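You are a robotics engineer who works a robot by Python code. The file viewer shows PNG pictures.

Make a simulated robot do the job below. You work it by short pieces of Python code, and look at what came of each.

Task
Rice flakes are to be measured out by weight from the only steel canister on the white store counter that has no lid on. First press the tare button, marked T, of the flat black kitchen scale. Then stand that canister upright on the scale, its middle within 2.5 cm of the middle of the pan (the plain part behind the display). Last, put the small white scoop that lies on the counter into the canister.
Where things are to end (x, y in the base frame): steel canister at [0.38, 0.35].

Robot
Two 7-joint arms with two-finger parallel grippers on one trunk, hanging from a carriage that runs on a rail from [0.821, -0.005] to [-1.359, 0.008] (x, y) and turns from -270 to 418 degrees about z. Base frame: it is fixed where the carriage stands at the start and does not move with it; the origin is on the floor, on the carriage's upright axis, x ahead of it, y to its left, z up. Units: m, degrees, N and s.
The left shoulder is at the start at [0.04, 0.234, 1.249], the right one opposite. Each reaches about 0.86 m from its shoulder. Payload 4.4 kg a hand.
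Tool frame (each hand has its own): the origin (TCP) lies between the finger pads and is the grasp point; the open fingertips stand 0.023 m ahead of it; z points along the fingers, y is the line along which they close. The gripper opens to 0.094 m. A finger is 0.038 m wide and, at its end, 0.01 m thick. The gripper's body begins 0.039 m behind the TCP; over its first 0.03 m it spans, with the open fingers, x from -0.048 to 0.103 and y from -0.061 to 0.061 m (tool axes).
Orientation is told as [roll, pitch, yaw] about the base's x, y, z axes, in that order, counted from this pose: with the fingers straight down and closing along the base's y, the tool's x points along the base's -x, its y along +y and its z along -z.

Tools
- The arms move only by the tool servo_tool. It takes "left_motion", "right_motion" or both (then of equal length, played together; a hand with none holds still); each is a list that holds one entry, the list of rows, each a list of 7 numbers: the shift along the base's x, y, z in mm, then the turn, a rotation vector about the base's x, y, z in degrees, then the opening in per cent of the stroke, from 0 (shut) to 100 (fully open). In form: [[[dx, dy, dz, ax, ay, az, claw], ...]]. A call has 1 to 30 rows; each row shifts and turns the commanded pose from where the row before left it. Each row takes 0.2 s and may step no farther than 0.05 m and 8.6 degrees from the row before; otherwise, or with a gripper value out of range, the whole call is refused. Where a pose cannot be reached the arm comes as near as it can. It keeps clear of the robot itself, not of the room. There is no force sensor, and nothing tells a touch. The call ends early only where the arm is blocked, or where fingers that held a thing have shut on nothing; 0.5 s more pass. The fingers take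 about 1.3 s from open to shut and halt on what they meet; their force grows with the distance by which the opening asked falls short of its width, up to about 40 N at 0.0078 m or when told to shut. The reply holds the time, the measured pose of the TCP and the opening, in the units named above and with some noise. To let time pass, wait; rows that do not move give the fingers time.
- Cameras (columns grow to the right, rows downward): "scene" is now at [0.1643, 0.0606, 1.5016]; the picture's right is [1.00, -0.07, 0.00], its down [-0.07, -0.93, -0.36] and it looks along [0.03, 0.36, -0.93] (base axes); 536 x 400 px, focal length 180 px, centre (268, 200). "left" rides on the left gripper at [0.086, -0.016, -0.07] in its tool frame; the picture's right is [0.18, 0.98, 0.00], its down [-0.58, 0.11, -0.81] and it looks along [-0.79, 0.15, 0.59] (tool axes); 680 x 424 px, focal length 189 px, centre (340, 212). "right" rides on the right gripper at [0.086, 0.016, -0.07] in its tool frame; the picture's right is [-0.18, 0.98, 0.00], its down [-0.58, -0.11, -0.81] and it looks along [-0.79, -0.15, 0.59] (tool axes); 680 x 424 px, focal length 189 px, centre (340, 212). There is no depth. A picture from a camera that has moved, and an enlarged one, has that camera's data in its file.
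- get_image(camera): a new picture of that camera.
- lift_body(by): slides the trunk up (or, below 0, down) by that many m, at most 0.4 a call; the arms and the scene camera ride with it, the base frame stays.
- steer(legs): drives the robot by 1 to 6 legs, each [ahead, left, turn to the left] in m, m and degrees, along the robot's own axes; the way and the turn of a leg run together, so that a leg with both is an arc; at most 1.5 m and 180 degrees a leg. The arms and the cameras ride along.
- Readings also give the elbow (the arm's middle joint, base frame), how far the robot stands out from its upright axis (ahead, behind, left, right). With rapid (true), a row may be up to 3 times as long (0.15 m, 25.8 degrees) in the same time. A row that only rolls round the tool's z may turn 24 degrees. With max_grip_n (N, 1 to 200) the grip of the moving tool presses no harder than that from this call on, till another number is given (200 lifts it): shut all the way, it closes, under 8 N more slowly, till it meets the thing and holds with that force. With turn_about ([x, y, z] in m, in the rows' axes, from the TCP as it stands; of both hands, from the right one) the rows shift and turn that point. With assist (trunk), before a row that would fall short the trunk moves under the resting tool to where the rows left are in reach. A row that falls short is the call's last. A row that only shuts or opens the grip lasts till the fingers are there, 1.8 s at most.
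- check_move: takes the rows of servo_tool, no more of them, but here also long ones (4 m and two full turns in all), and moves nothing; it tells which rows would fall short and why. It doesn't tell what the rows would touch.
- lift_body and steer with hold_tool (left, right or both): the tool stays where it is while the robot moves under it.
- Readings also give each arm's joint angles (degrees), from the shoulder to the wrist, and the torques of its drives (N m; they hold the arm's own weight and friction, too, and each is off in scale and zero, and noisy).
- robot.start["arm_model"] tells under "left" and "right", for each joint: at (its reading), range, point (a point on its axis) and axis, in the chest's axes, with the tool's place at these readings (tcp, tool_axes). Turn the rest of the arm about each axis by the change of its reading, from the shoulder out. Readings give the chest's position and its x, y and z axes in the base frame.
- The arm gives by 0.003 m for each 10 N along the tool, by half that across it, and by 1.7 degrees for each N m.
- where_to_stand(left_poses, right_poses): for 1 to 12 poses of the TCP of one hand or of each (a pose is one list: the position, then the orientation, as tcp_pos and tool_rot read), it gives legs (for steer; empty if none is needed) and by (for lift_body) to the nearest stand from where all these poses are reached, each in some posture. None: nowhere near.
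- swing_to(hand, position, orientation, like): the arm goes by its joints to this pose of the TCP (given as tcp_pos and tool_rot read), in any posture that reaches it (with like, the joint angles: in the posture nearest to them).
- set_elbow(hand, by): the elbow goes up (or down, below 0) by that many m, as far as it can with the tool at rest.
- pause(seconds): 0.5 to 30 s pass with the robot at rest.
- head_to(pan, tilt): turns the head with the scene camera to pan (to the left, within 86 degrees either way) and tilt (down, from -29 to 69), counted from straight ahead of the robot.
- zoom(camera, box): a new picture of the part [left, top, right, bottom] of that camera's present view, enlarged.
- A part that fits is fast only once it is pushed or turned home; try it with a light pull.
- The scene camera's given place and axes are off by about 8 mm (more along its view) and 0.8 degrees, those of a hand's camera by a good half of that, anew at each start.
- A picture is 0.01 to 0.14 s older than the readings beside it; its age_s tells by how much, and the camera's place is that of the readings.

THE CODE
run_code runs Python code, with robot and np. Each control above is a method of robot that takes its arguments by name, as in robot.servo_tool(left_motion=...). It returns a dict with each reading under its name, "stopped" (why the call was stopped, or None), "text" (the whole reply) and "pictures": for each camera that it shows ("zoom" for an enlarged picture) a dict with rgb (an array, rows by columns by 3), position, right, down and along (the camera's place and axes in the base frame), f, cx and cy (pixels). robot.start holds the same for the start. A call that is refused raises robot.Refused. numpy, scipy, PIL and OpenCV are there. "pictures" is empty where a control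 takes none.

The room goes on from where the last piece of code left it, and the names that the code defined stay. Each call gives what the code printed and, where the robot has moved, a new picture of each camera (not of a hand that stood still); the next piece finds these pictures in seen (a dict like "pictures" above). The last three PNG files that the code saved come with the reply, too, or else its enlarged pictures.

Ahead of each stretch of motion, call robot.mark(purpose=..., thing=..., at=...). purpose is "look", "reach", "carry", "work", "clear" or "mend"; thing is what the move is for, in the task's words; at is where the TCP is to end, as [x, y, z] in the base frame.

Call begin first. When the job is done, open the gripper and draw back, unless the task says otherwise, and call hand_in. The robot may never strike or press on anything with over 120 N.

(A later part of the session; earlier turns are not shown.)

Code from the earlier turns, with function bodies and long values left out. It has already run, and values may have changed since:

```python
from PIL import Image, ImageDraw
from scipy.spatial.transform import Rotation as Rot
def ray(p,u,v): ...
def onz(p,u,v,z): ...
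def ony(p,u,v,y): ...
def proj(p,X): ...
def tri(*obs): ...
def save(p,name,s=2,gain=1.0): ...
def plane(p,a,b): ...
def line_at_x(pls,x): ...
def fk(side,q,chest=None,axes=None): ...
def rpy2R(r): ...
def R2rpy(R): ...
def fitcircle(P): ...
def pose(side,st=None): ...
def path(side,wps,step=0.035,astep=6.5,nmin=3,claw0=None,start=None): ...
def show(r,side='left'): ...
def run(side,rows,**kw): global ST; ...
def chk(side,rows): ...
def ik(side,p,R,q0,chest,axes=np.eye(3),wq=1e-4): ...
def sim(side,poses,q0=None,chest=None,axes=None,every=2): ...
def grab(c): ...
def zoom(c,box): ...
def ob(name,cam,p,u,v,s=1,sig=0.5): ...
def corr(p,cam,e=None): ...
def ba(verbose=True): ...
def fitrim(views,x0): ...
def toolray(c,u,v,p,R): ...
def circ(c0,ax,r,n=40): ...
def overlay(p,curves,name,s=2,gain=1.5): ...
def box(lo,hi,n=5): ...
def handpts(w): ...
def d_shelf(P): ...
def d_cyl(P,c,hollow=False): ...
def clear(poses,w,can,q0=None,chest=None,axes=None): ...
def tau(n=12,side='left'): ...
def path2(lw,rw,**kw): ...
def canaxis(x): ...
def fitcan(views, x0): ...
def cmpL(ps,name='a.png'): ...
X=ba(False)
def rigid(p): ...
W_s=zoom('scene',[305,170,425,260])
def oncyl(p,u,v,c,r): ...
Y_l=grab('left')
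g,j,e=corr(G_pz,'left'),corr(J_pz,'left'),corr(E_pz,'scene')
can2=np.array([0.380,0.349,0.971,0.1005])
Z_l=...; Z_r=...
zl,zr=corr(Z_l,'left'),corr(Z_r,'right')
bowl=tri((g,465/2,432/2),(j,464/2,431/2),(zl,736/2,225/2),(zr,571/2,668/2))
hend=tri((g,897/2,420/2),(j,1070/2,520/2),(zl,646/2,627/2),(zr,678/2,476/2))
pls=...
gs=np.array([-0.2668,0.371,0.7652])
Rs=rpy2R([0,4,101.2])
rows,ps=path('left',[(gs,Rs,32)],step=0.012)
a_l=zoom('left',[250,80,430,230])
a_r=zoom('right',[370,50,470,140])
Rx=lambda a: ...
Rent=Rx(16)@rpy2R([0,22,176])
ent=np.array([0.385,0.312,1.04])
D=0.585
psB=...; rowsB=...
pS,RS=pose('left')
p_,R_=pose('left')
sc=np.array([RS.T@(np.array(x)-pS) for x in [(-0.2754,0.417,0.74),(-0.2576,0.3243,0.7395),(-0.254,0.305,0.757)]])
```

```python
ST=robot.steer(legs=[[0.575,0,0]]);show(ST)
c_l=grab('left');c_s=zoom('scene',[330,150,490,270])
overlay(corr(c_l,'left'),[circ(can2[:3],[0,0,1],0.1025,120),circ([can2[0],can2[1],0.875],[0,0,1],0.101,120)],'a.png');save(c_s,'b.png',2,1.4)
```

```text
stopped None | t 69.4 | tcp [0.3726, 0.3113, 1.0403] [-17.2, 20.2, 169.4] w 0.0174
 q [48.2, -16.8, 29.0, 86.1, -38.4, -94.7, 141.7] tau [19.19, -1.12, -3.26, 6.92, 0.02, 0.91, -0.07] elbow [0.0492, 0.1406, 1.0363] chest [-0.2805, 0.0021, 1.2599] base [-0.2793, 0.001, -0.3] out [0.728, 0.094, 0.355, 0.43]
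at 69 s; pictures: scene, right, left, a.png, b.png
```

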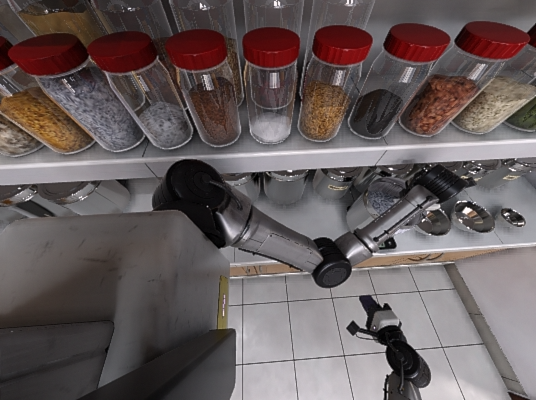

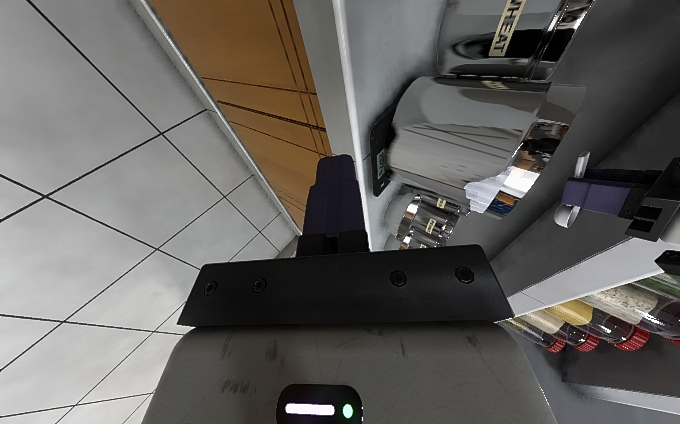

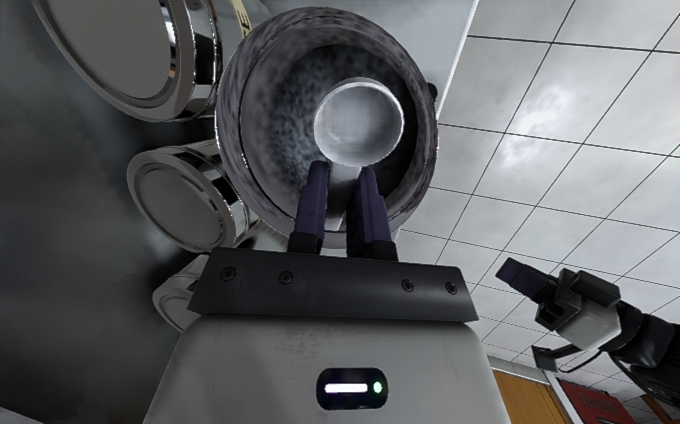

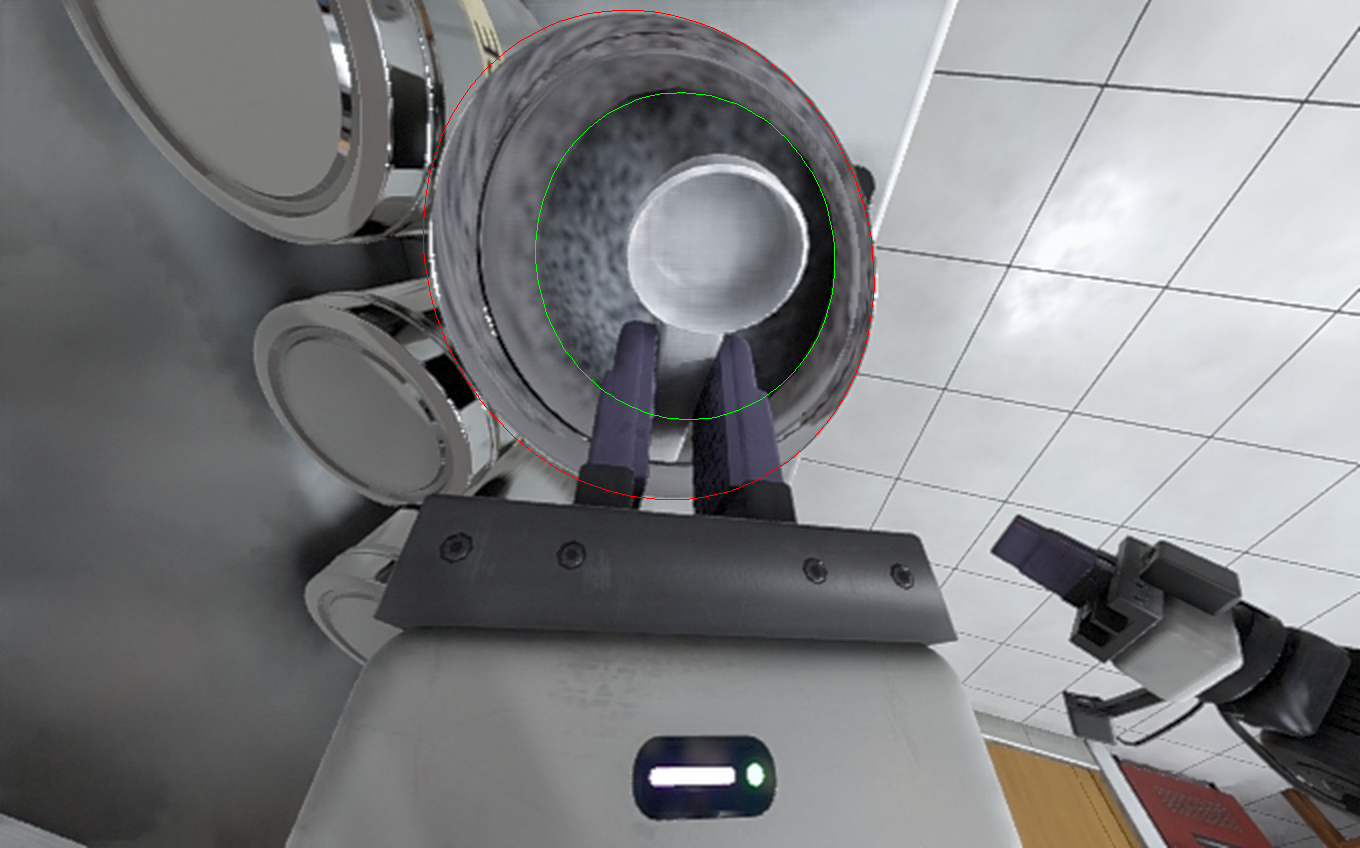

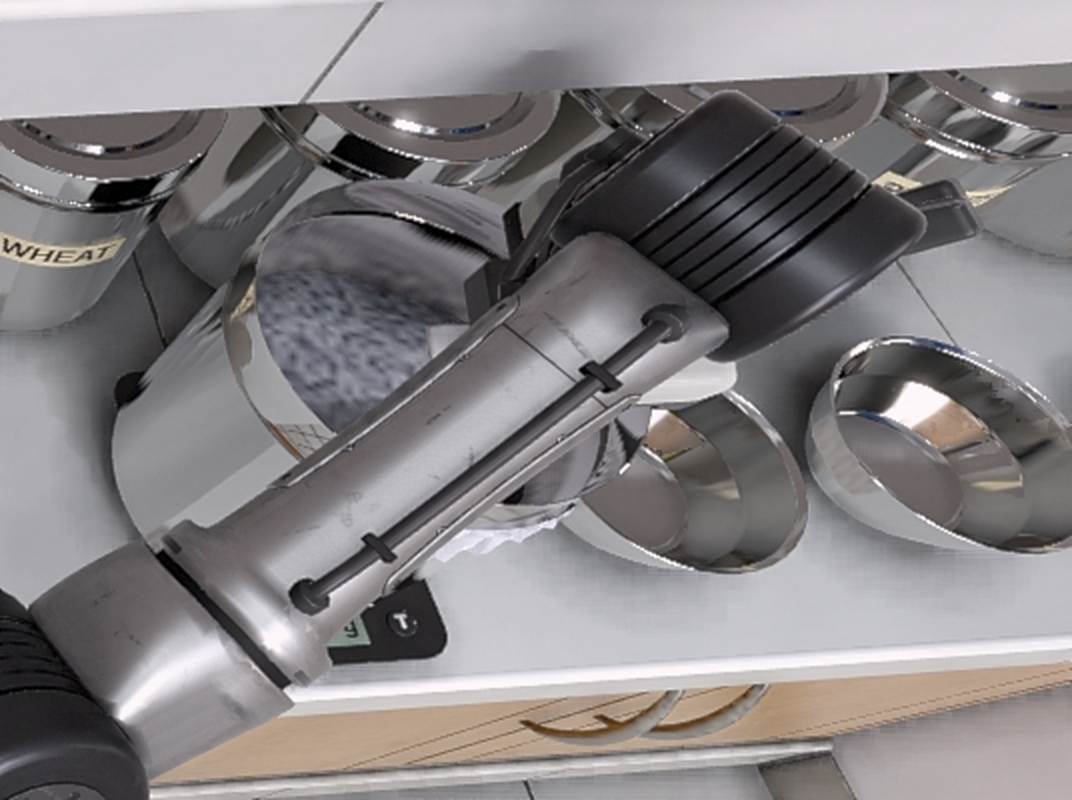

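```python
c_lz=zoom('left',[240,30,440,220])
from scipy.ndimage import map_coordinates, gaussian_filter
def ortho(p,c0,z,h=0.016,n=25):
    g_=np.linspace(-h,h,n);xx,yy=np.meshgrid(g_,g_);P=np.c_[xx.ravel()+c0[0],yy.ravel()+c0[1],np.full(n*n,z)]
    uv=proj(p,P);a=map_coordinates(p['g'],[uv[:,1]-.5,uv[:,0]-.5],order=1).reshape(n,n);a=gaussian_filter(a,0.8)-gaussian_filter(a,4);return (a-a.mean())/(a.std()+1e-6)
vs=[corr(W_s,'scene'),corr(c_s,'scene'),corr(c_lz,'left'),corr(Y_l,'left')]
for v in vs:v['g']=v['rgb'].astype(float).mean(2)
zs_=np.arange(0.85,0.93,0.001)
for c0 in [(0.37,0.41),(0.40,0.41),(0.38,0.385),(0.40,0.385),(0.385,0.365),(0.40,0.36),(0.35,0.39),(0.42,0.39)]:
    out=[]
    for a,b in [(0,1),(0,2),(1,2),(2,3)]:
        n_=[max((ortho(vs[a],c0,z)*ortho(vs[b],(c0[0]+dx,c0[1]+dy),z)).mean() for dx,dy in [(0,0),(0.001,-0.002),(-0.001,0.002)]) for z in zs_];k=int(np.argmax(n_));out.append((round(float(zs_[k]),3),round(float(n_[k]),2)))
    print(c0,out)
Rpl=Rx(2)@rpy2R([0,15,172]);plc=np.array([0.377,0.343,0.925])
rowsC,psC=path('left',[([0.378,0.332,0.975],Rx(12)@rpy2R([0,19,174]),0),(plc,Rpl,0)],step=0.022,claw0=0)
print(chk('left',rowsC));clear(psC,0.035,can2);print(plc+sc@Rpl.T)
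```

```text
(0.37, 0.41) [(0.887, 0.95), (0.883, 0.76), (0.884, 0.73), (0.884, 0.68)]
(0.4, 0.41) [(0.883, 0.93), (0.88, 0.83), (0.881, 0.79), (0.881, 0.68)]
(0.38, 0.385) [(0.89, 0.9), (0.888, 0.34), (0.889, 0.35), (0.902, 0.36)]
(0.4, 0.385) [(0.896, 0.64), (0.886, 0.26), (0.889, 0.43), (0.9, 0.46)]
(0.385, 0.365) [(0.897, 0.44), (0.85, 0.32), (0.902, 0.29), (0.903, 0.36)]
(0.4, 0.36) [(0.892, 0.18), (0.85, 0.41), (0.904, 0.28), (0.9, 0.37)]
(0.35, 0.39) [(0.891, 0.97), (0.885, 0.49), (0.887, 0.39), (0.856, 0.32)]
(0.42, 0.39) [(0.886, 0.47), (0.919, 0.17), (0.888, 0.3), (0.892, 0.5)]
every row is in reach
0 [0.373 0.311 1.04 ] [ 48. -17.  29.  86. -38. -95. 142.] e0.000 shelf w 0.046 fa 0.069 h 0.032 can {'fin': 0.049, 'body': 0.082, 'cam': 0.149} nb 0.165 0.151 elb [0.05 0.14 1.04]
1 [0.373 0.314 1.034] [ 48. -16.  30.  85. -38. -94. 142.] e0.000 shelf w 0.042 fa 0.066 h 0.030 can {'fin': 0.047, 'body': 0.077, 'cam': 0.142} nb 0.160 0.146 elb [0.05 0.14 1.04]
2 [0.375 0.318 1.02 ] [ 48. -16.  30.  83. -37. -93. 142.] e0.000 shelf w 0.035 fa 0.059 h 0.030 can {'fin': 0.045, 'body': 0.064, 'cam': 0.128} nb 0.150 0.135 elb [0.05 0.15 1.04]
3 [0.377 0.324 1.002] [ 48. -15.  32.  81. -36. -92. 142.] e0.000 shelf w 0.026 fa 0.051 h 0.033 can {'fin': 0.042, 'body': 0.049, 'cam': 0.109} nb 0.139 0.120 elb [0.05 0.15 1.03]
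4 [0.378 0.33  0.983] [ 47. -14.  33.  79. -34. -91. 142.] e0.000 shelf w 0.019 fa 0.046 h 0.046 can {'fin': 0.045, 'body': 0.035, 'cam': 0.09} nb 0.130 0.105 elb [0.05 0.16 1.03]
5 [0.378 0.335 0.965] [ 47. -13.  35.  77. -33. -91. 142.] e0.000 shelf w 0.012 fa 0.041 h 0.060 can {'fin': 0.044, 'body': 0.027, 'cam': 0.071} nb 0.125 0.091 elb [0.05 0.17 1.03]
6 [0.378 0.339 0.946] [ 48. -12.  37.  73. -30. -91. 141.] e0.000 shelf w 0.012 fa 0.039 h 0.077 can {'fin': 0.045, 'body': 0.027, 'cam': 0.052} nb 0.118 0.076 elb [0.05 0.18 1.03]
7 [0.377 0.342 0.932] [ 48. -11.  39.  71. -28. -91. 141.] e0.000 shelf w 0.024 fa 0.041 h 0.093 can {'fin': 0.048, 'body': 0.025, 'cam': 0.038} nb 0.110 0.065 elb [0.05 0.18 1.03]
8 [0.377 0.343 0.925] [ 48. -10.  40.  70. -28. -91. 140.] e0.000 shelf w 0.030 fa 0.043 h 0.100 can {'fin': 0.049, 'body': 0.026, 'cam': 0.031} nb 0.106 0.060 elb [0.05 0.19 1.03]
[[0.335  0.3501 0.8913]
 [0.4267 0.3359 0.9085]
 [0.4424 0.3327 0.9294]]
at 69 s; pictures: scene, 164_zoom.png
```

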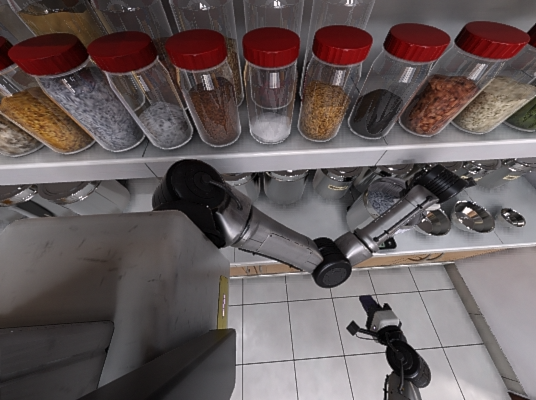

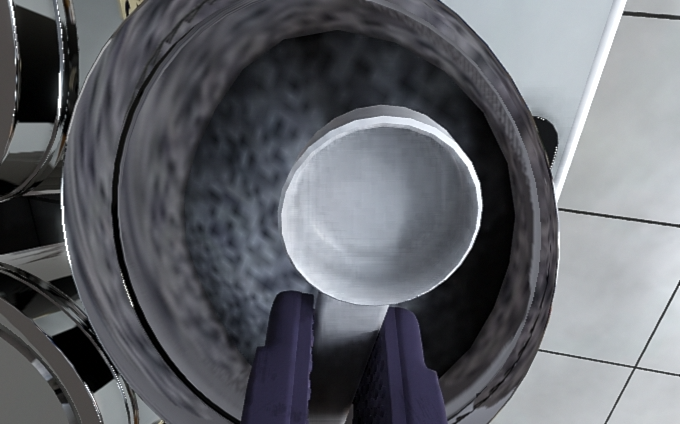

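```python
Rpl=Rx(4)@rpy2R([0,13,172]);plc=np.array([0.375,0.343,0.924])
mid=([0.378,0.331,0.962],Rx(12)@rpy2R([0,18,174]))
rowsC,psC=path('left',[(*mid,0),(plc,Rpl,0)],step=0.02,astep=4,claw0=0)
clear(psC[4:],0.035,can2)
robot.mark(purpose='carry',thing='small white scoop',at=plc.tolist())
run('left',rowsC)
p_,R_=pose('left');print(p_+sc@R_.T)
d_l=grab('left');d_r=zoom('right',[340,125,440,205]);save(d_l,'a.png',2,1.6)
Image.fromarray(d_r['rgb']).rotate(90,expand=True).save('b.png')
```

```text
0 [0.378 0.324 0.986] [ 47. -14.  32.  80. -35. -91. 142.] e0.000 shelf w 0.027 fa 0.053 h 0.046 can {'fin': 0.04, 'body': 0.035, 'cam': 0.092} nb 0.136 0.108 elb [0.05 0.16 1.03]
1 [0.378 0.329 0.97 ] [ 47. -14.  33.  77. -35. -90. 143.] e0.000 shelf w 0.023 fa 0.051 h 0.059 can {'fin': 0.039, 'body': 0.025, 'cam': 0.075} nb 0.130 0.095 elb [0.05 0.16 1.03]
2 [0.378 0.333 0.954] [ 47. -13.  34.  75. -33. -90. 142.] e0.000 shelf w 0.019 fa 0.048 h 0.072 can {'fin': 0.039, 'body': 0.022, 'cam': 0.058} nb 0.126 0.083 elb [0.05 0.17 1.03]
3 [0.377 0.338 0.94 ] [ 47. -12.  36.  72. -32. -91. 142.] e0.000 shelf w 0.018 fa 0.046 h 0.085 can {'fin': 0.043, 'body': 0.022, 'cam': 0.042} nb 0.119 0.072 elb [0.05 0.18 1.03]
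4 [0.376 0.341 0.929] [ 48. -11.  38.  70. -30. -91. 141.] e0.000 shelf w 0.024 fa 0.046 h 0.097 can {'fin': 0.046, 'body': 0.023, 'cam': 0.031} nb 0.112 0.064 elb [0.05 0.18 1.03]
5 [0.375 0.343 0.924] [ 48. -10.  38.  69. -30. -92. 141.] e0.000 shelf w 0.028 fa 0.046 h 0.103 can {'fin': 0.048, 'body': 0.024, 'cam': 0.026} nb 0.109 0.060 elb [0.05 0.19 1.03]
stopped None | t 71.7 | tcp [0.375, 0.3409, 0.9217] [-4.1, 12.2, 171.2] w 0.0174
 q [48.1, -10.7, 38.9, 69.1, -30.8, -91.5, 141.0] tau [20.76, 1.07, -1.99, 8.14, 0.08, 0.71, 0.03] elbow [0.0562, 0.1829, 1.0292] chest [-0.2806, 0.0021, 1.2599] base [-0.2793, 0.001, -0.3] out [0.749, 0.094, 0.394, 0.43]
[[0.3317 0.3492 0.89  ]
 [0.4241 0.3347 0.9031]
 [0.4406 0.3307 0.9232]]
at 72 s; pictures: scene, left, a.png, b.png
```

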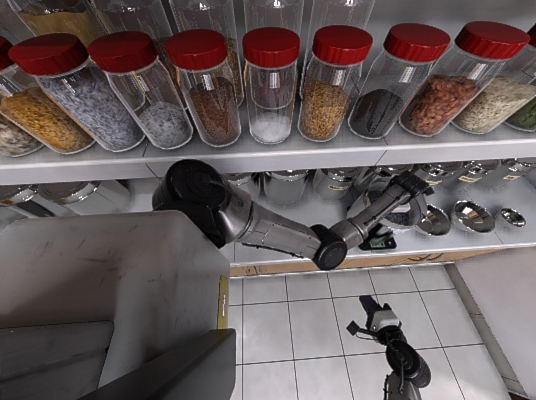

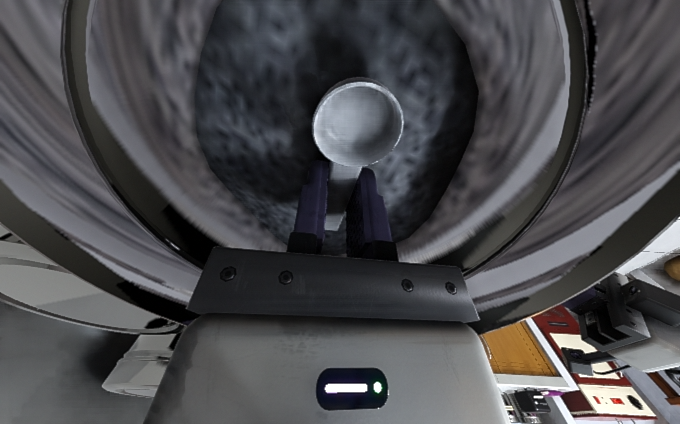

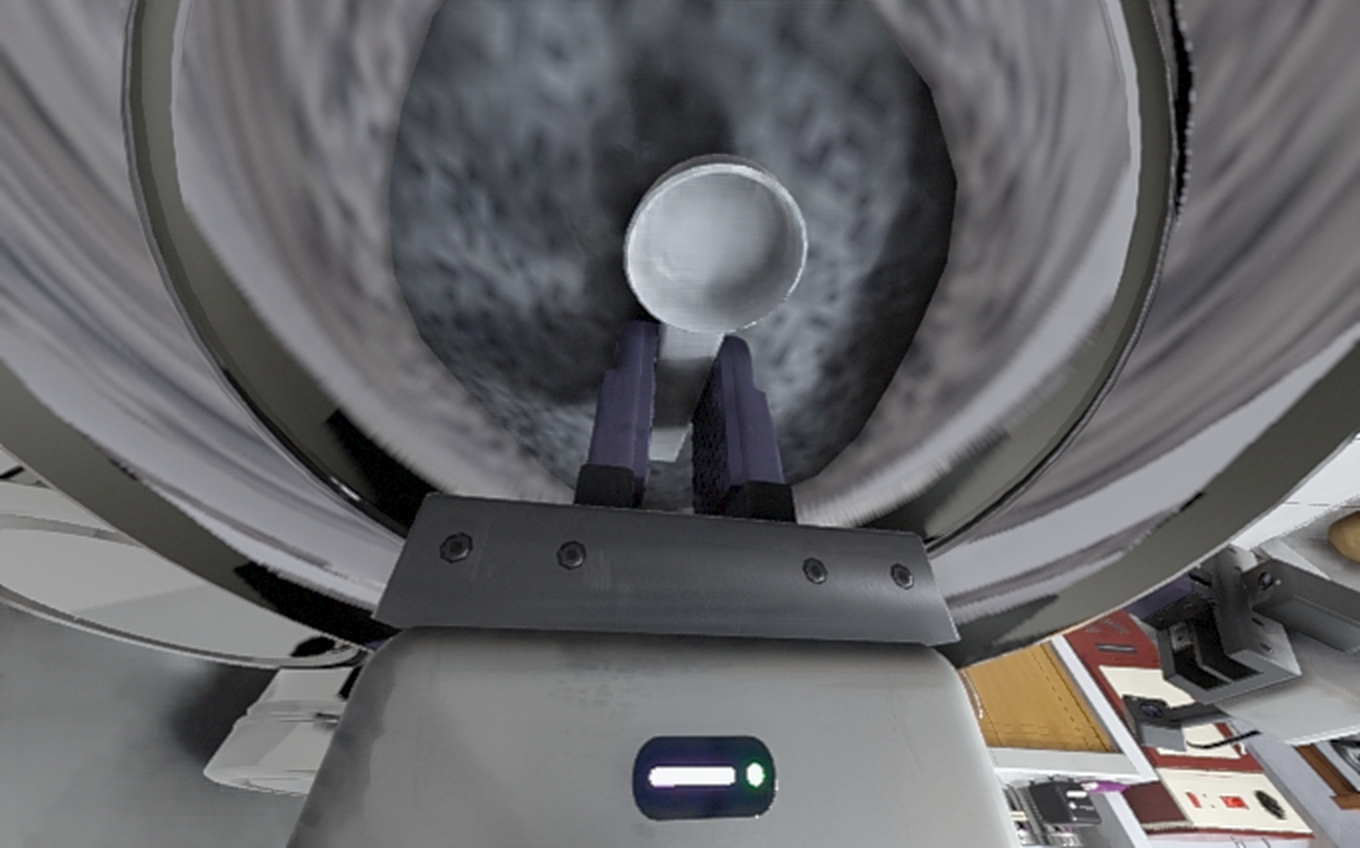

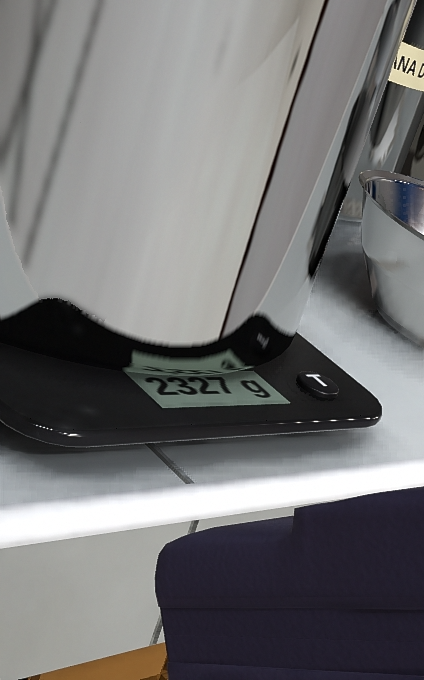

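```python
Rf=Rx(3)@rpy2R([0,8.5,172]);pf=np.array([0.3735,0.3425,0.9185])
rows,ps=path('left',[(pf,Rf,0)],claw0=0);clear(ps[-1:],0.038,can2);print(pf+sc@Rf.T)
run('left',rows+[[0,0,0,0,0,0,40]])
e_l=grab('left');e_r=zoom('right',[340,125,440,205]);save(e_l,'a.png',2,1.6)
Image.fromarray(e_r['rgb']).rotate(90,expand=True).save('b.png')
```

```text
0 [0.374 0.342 0.918] [ 50.  -9.  39.  65. -32. -94. 142.] e0.000 shelf w 0.030 fa 0.047 h 0.114 can {'fin': 0.047, 'body': 0.025, 'cam': 0.014} nb 0.109 0.058 elb [0.06 0.19 1.04]
[[0.328  0.3504 0.89  ]
 [0.4211 0.3363 0.8963]
 [0.439  0.3325 0.9152]]
stopped None | t 73.2 | tcp [0.3728, 0.3432, 0.9199] [-2.8, 8.3, 171.4] w 0.0371
 q [49.4, -9.6, 39.1, 65.9, -32.1, -94.0, 141.6] tau [20.27, 0.4, -1.92, 8.32, 0.15, 0.55, -0.11] elbow [0.0565, 0.1908, 1.0353] chest [-0.2805, 0.0021, 1.2599] base [-0.2793, 0.001, -0.3] out [0.754, 0.094, 0.396, 0.43]
at 73 s; pictures: scene, left, a.png, b.png
```

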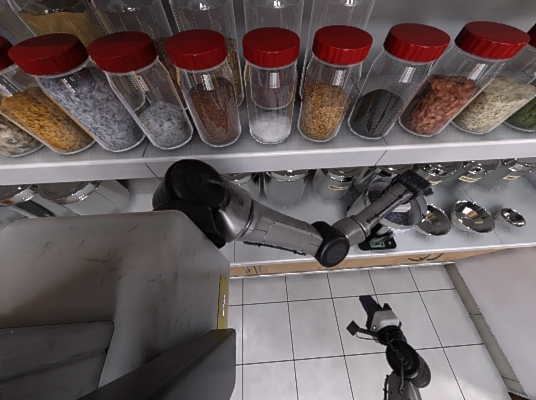

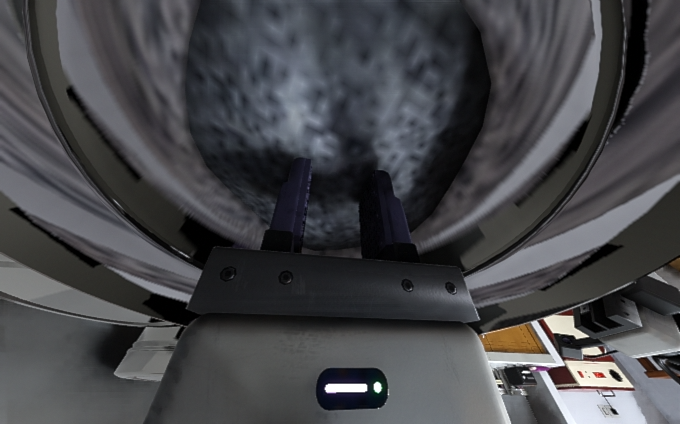

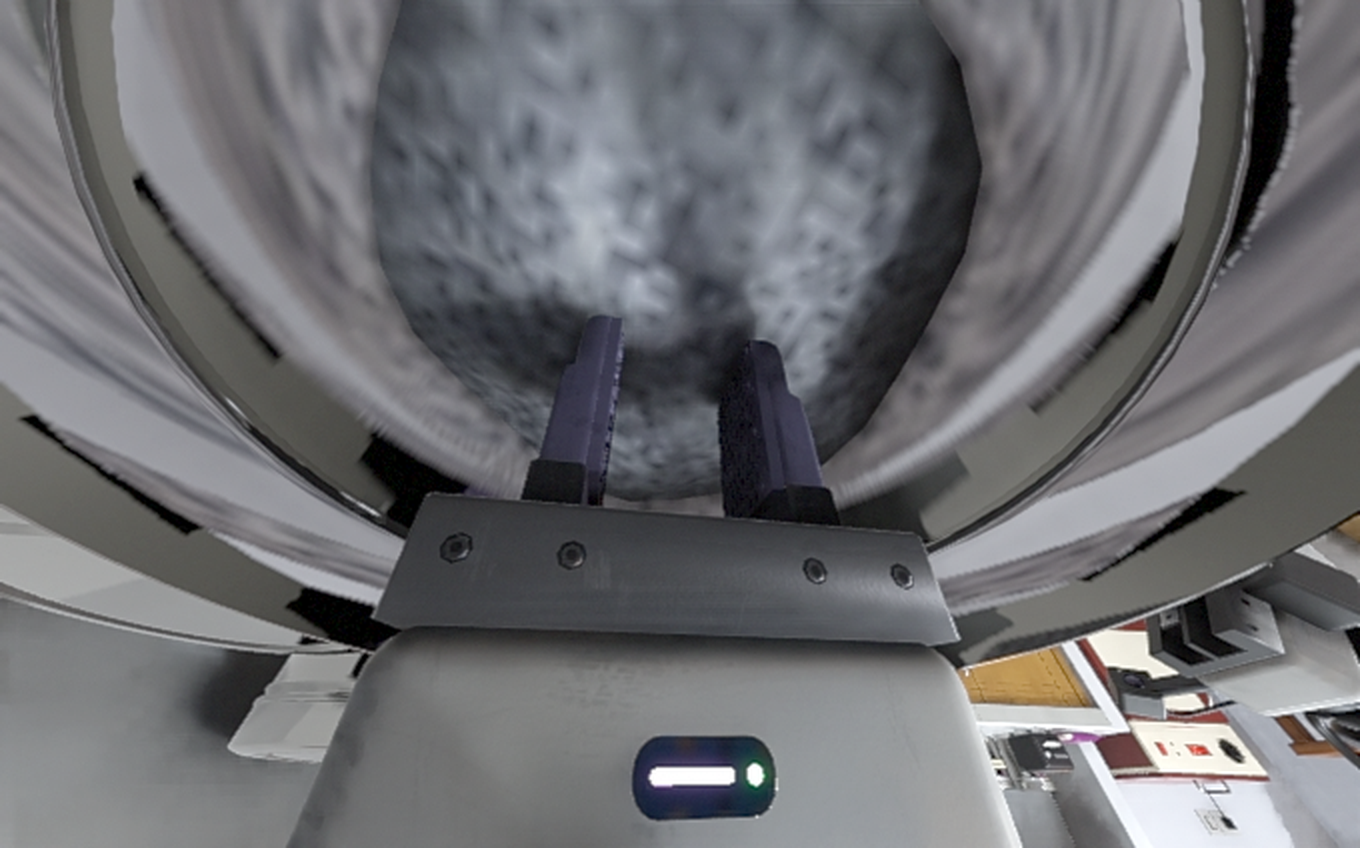

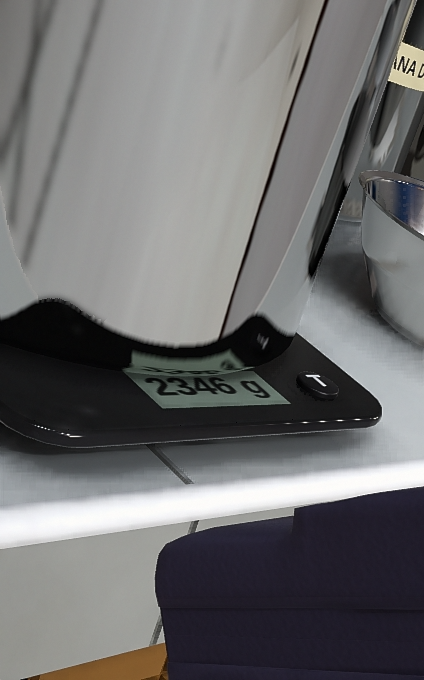

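```python
endp=np.array([0.33,0.19,1.07])
rows,ps=path('left',[(*mid,40),([0.374,0.308,1.03],Rx(16)@rpy2R([0,21,174]),50),(endp,Rx(8)@rpy2R([0,22,160]),100)],step=0.028,astep=5)
rr=[[0,0,0,0,0,0,min(100,100*(i+1)/8)] for i in range(len(rows))]
t=robot.check_move(left_motion=[rows],right_motion=[rr])['text'];print(t);clear(ps,0.06,can2)
```

```text
every row is in reach
0 [0.373 0.343 0.92 ] [ 49. -10.  39.  66. -32. -94. 142.] e0.000 shelf w 0.029 fa 0.046 h 0.113 can {'fin': 0.038, 'body': 0.025, 'cam': 0.016} nb 0.108 0.059 elb [0.06 0.19 1.04]
1 [0.374 0.342 0.924] [ 49. -10.  39.  67. -32. -93. 142.] e0.000 shelf w 0.025 fa 0.045 h 0.106 can {'fin': 0.037, 'body': 0.024, 'cam': 0.021} nb 0.109 0.062 elb [0.06 0.19 1.03]
2 [0.376 0.339 0.935] [ 48. -11.  37.  70. -33. -92. 142.] e0.000 shelf w 0.019 fa 0.046 h 0.092 can {'fin': 0.034, 'body': 0.023, 'cam': 0.034} nb 0.110 0.069 elb [0.05 0.18 1.03]
3 [0.378 0.334 0.952] [ 47. -13.  35.  74. -34. -90. 142.] e0.000 shelf w 0.019 fa 0.048 h 0.074 can {'fin': 0.029, 'body': 0.022, 'cam': 0.055} nb 0.114 0.082 elb [0.05 0.17 1.03]
4 [0.378 0.328 0.974] [ 47. -14.  34.  78. -35. -90. 142.] e0.000 shelf w 0.024 fa 0.051 h 0.055 can {'fin': 0.028, 'body': 0.027, 'cam': 0.079} nb 0.120 0.099 elb [0.05 0.16 1.03]
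5 [0.377 0.32  1.003] [ 48. -15.  32.  81. -37. -93. 141.] e0.000 shelf w 0.032 fa 0.056 h 0.036 can {'fin': 0.027, 'body': 0.049, 'cam': 0.109} nb 0.133 0.123 elb [0.05 0.15 1.03]
6 [0.374 0.31  1.027] [ 49. -17.  30.  84. -39. -94. 141.] e0.000 shelf w 0.045 fa 0.069 h 0.035 can {'fin': 0.029, 'body': 0.071, 'cam': 0.133} nb 0.151 0.143 elb [0.05 0.14 1.04]
7 [0.371 0.296 1.04 ] [ 49. -18.  30.  86. -38. -97. 139.] e0.000 shelf w 0.054 fa 0.077 h 0.040 can {'fin': 0.032, 'body': 0.086, 'cam': 0.147} nb 0.169 0.156 elb [0.05 0.13 1.04]
8 [0.364 0.277 1.052] [  49.  -20.   29.   88.  -37. -100.  137.] e0.000 shelf w 0.066 fa 0.089 h 0.052 can {'fin': 0.045, 'body': 0.102, 'cam': 0.16} nb 0.191 0.170 elb [0.05 0.12 1.05]
9 [0.355 0.253 1.061] [  49.  -22.   28.   91.  -37. -103.  135.] e0.000 shelf w 0.083 fa 0.105 h 0.069 can {'fin': 0.061, 'body': 0.117, 'cam': 0.173} nb 0.214 0.185 elb [0.04 0.11 1.05]
10 [0.344 0.225 1.067] [  47.  -23.   24.   93.  -35. -107.  135.] e0.000 shelf w 0.105 fa 0.125 h 0.093 can {'fin': 0.074, 'body': 0.129, 'cam': 0.182} nb 0.238 0.198 elb [0.04 0.1  1.04]
11 [0.335 0.202 1.07 ] [  45.  -23.   20.   95.  -32. -110.  137.] e0.000 shelf w 0.124 fa 0.141 h 0.113 can {'fin': 0.077, 'body': 0.134, 'cam': 0.188} nb 0.259 0.207 elb [0.03 0.1  1.03]
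12 [0.33 0.19 1.07] [  44.  -23.   18.   96.  -30. -111.  138.] e0.000 shelf w 0.134 fa 0.150 h 0.123 can {'fin': 0.079, 'body': 0.136, 'cam': 0.191} nb 0.269 0.211 elb [0.02 0.1  1.03]
at 73 s; pictures: scene
```

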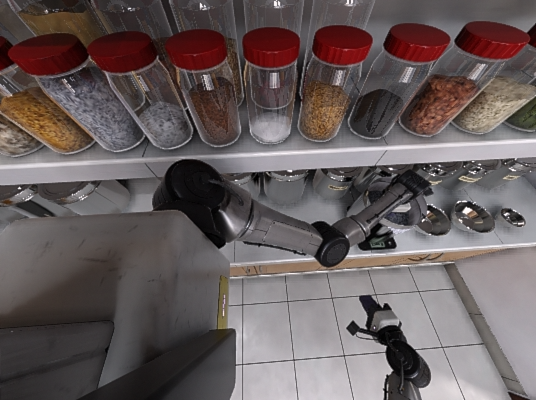

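```python
robot.mark(purpose='clear',thing='small white scoop',at=endp.tolist())
ST=robot.servo_tool(left_motion=[rows],right_motion=[rr]);show(ST);show(ST,'right')
f_l=grab('left');f_s=zoom('scene',[330,165,450,255]);f_r=zoom('right',[340,40,600,240])
cs=[circ(can2[:3],[0,0,1],0.1025,120),circ([can2[0],can2[1],0.758],[0,0,1],0.1025,120),circ(X['T'],[0,0,1],0.009),np.array([X[k] for k in ('dFL','dBL','dBR','dFR','dFL')])]
overlay(corr(f_l,'left'),cs,'a.png');overlay(corr(f_s,'scene'),cs,'b.png');Image.fromarray(f_r['rgb']).rotate(90,expand=True).resize((848,1360),Image.LANCZOS).save('c.png')
```

```text
stopped None | t 76.8 | tcp [0.3289, 0.1895, 1.07] [-8.3, 19.2, 157.5] w 0.0939
 q [42.9, -19.3, 13.4, 96.5, -25.4, -112.9, 142.8] tau [17.5, -3.12, -1.85, 7.16, 0.28, 0.84, -0.05] elbow [0.0255, 0.1164, 1.0211] chest [-0.2805, 0.002, 1.2598] base [-0.2793, 0.001, -0.3] out [0.686, 0.094, 0.307, 0.431]
stopped None | t 76.8 | tcp [0.2143, 0.0302, 0.865] [51.3, 1.1, 0.1] w 0.0938
 q [46.3, 22.9, -73.0, 84.2, -90.7, 44.6, -141.1] tau [18.53, 0.36, 5.82, 3.55, 0.68, -0.27, -0.02] elbow [0.0195, -0.3538, 1.0193] chest [-0.2805, 0.002, 1.2598] base [-0.2793, 0.001, -0.3] out [0.686, 0.094, 0.307, 0.431]
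at 77 s; pictures: scene, right, left, a.png, b.png, c.png
```

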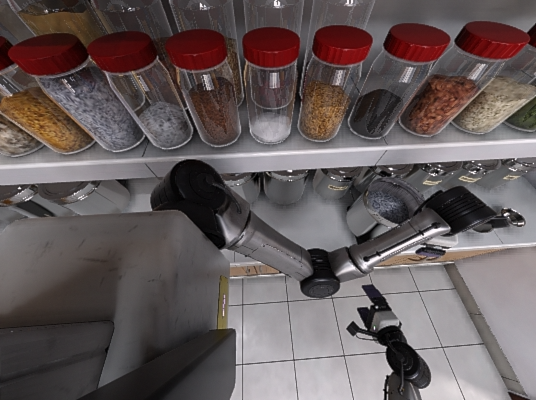

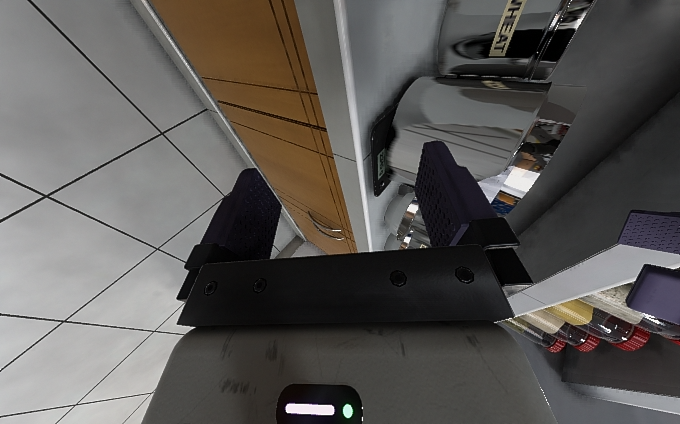

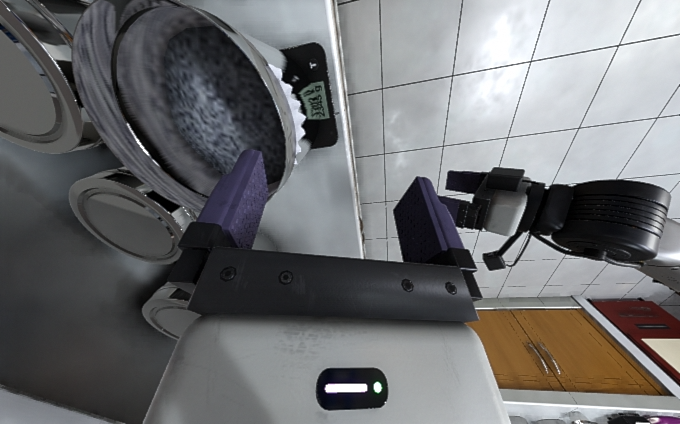

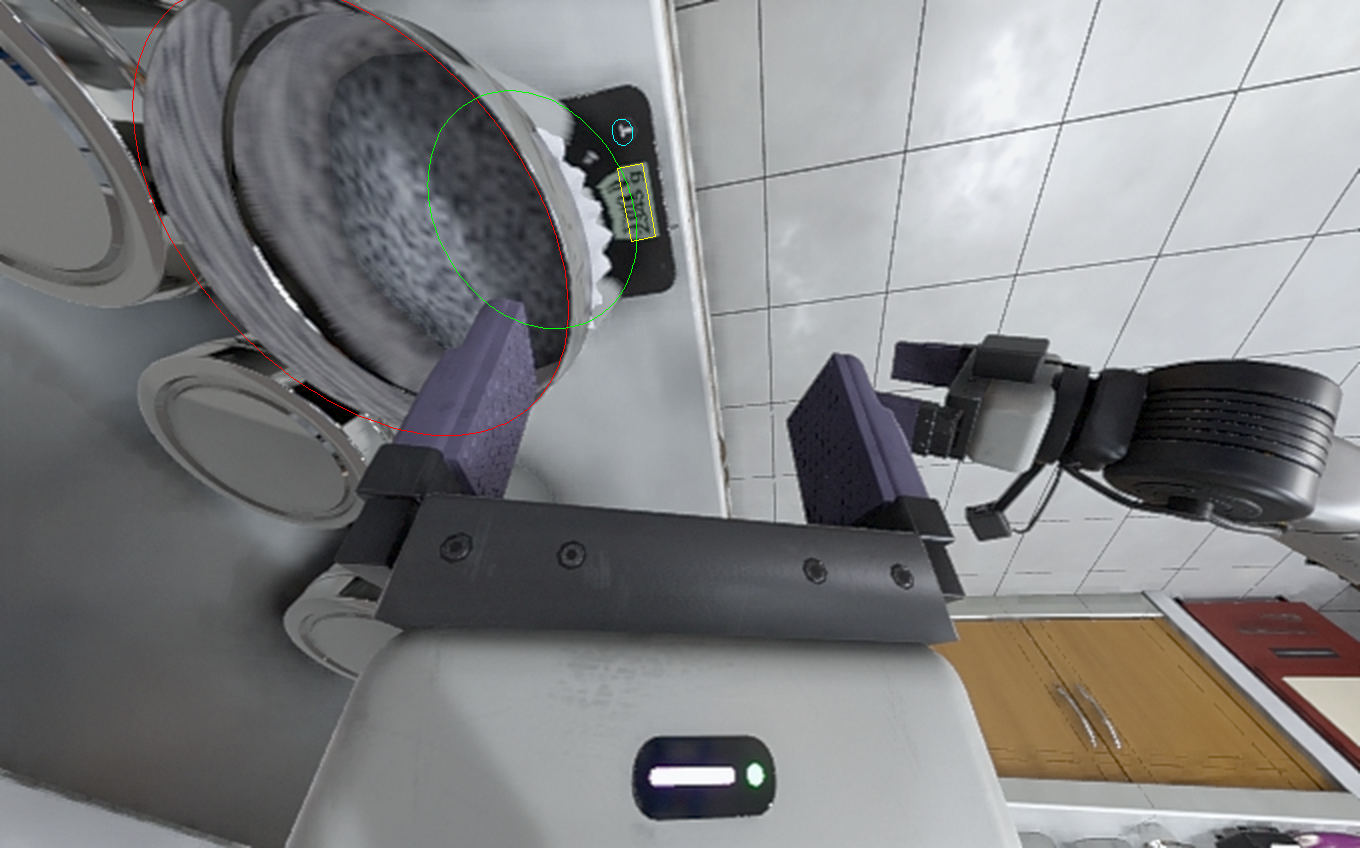

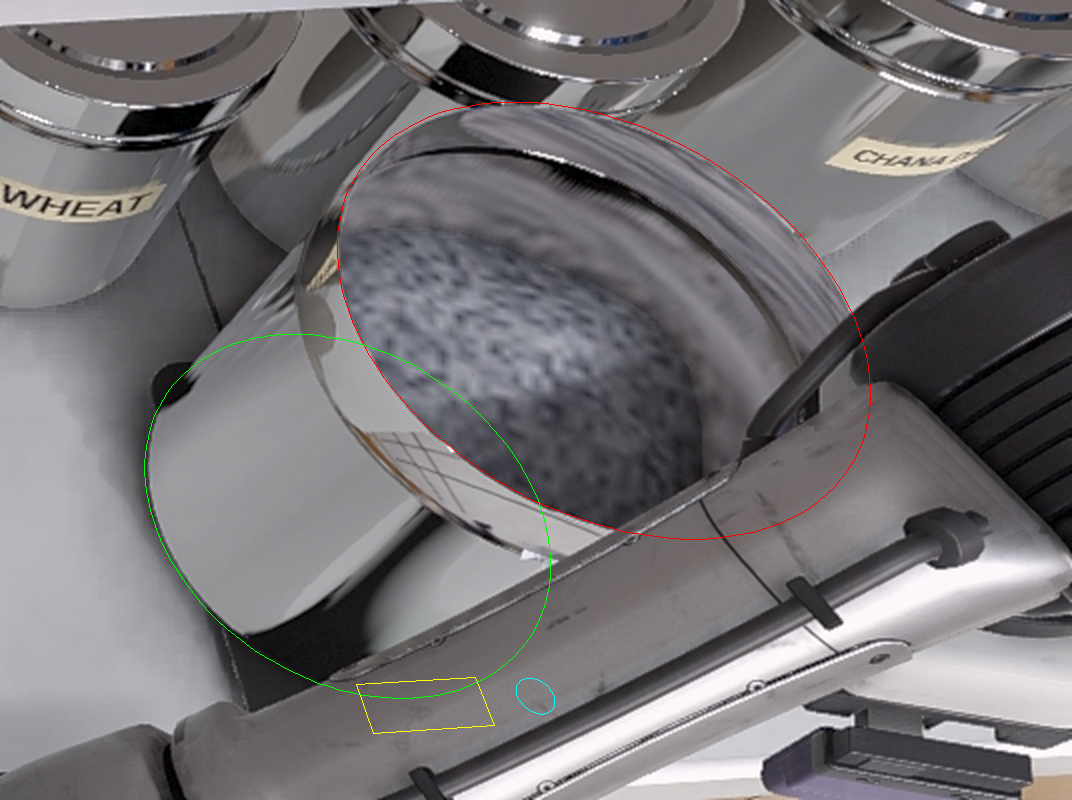

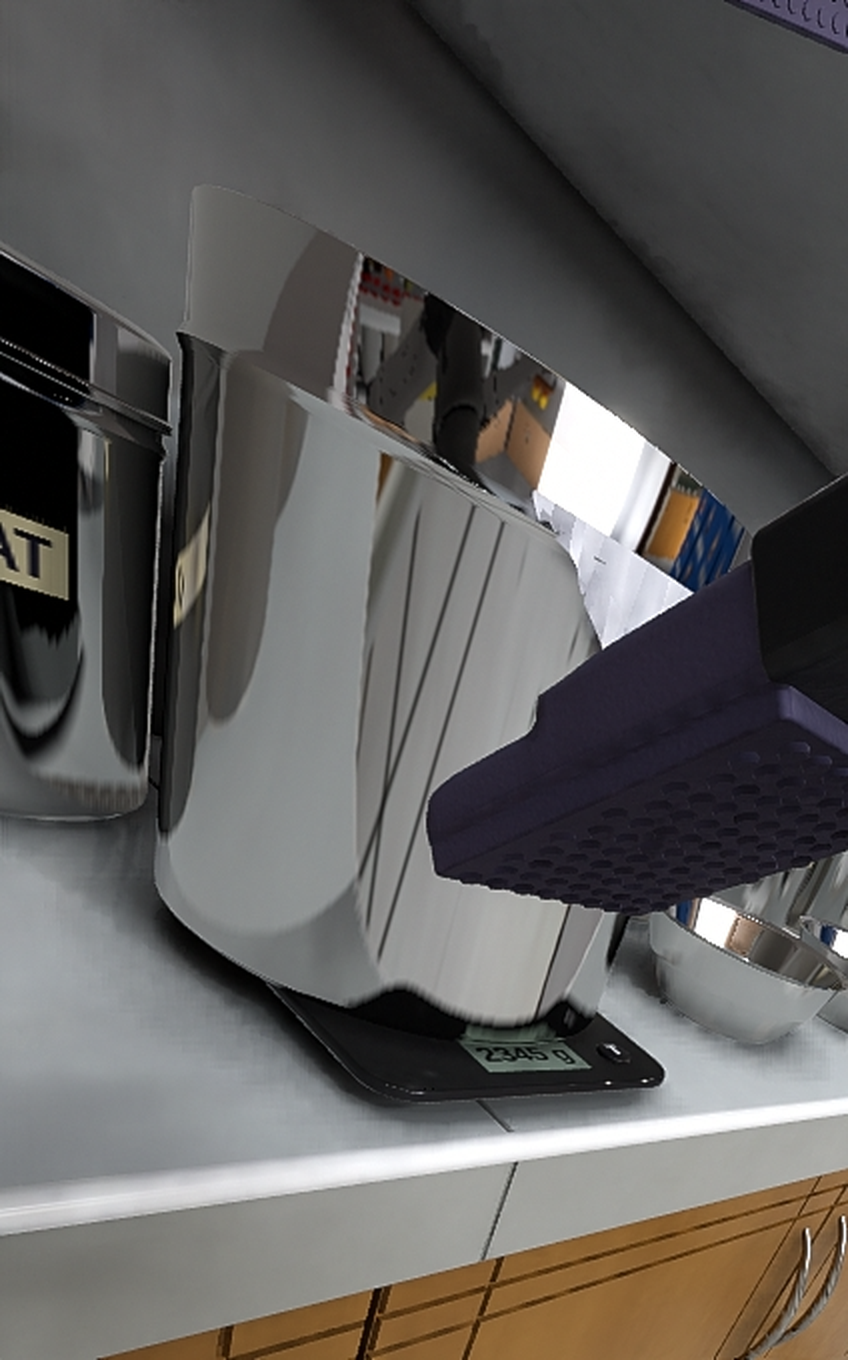

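Request:
hand_in()

```text
Handed in.
```

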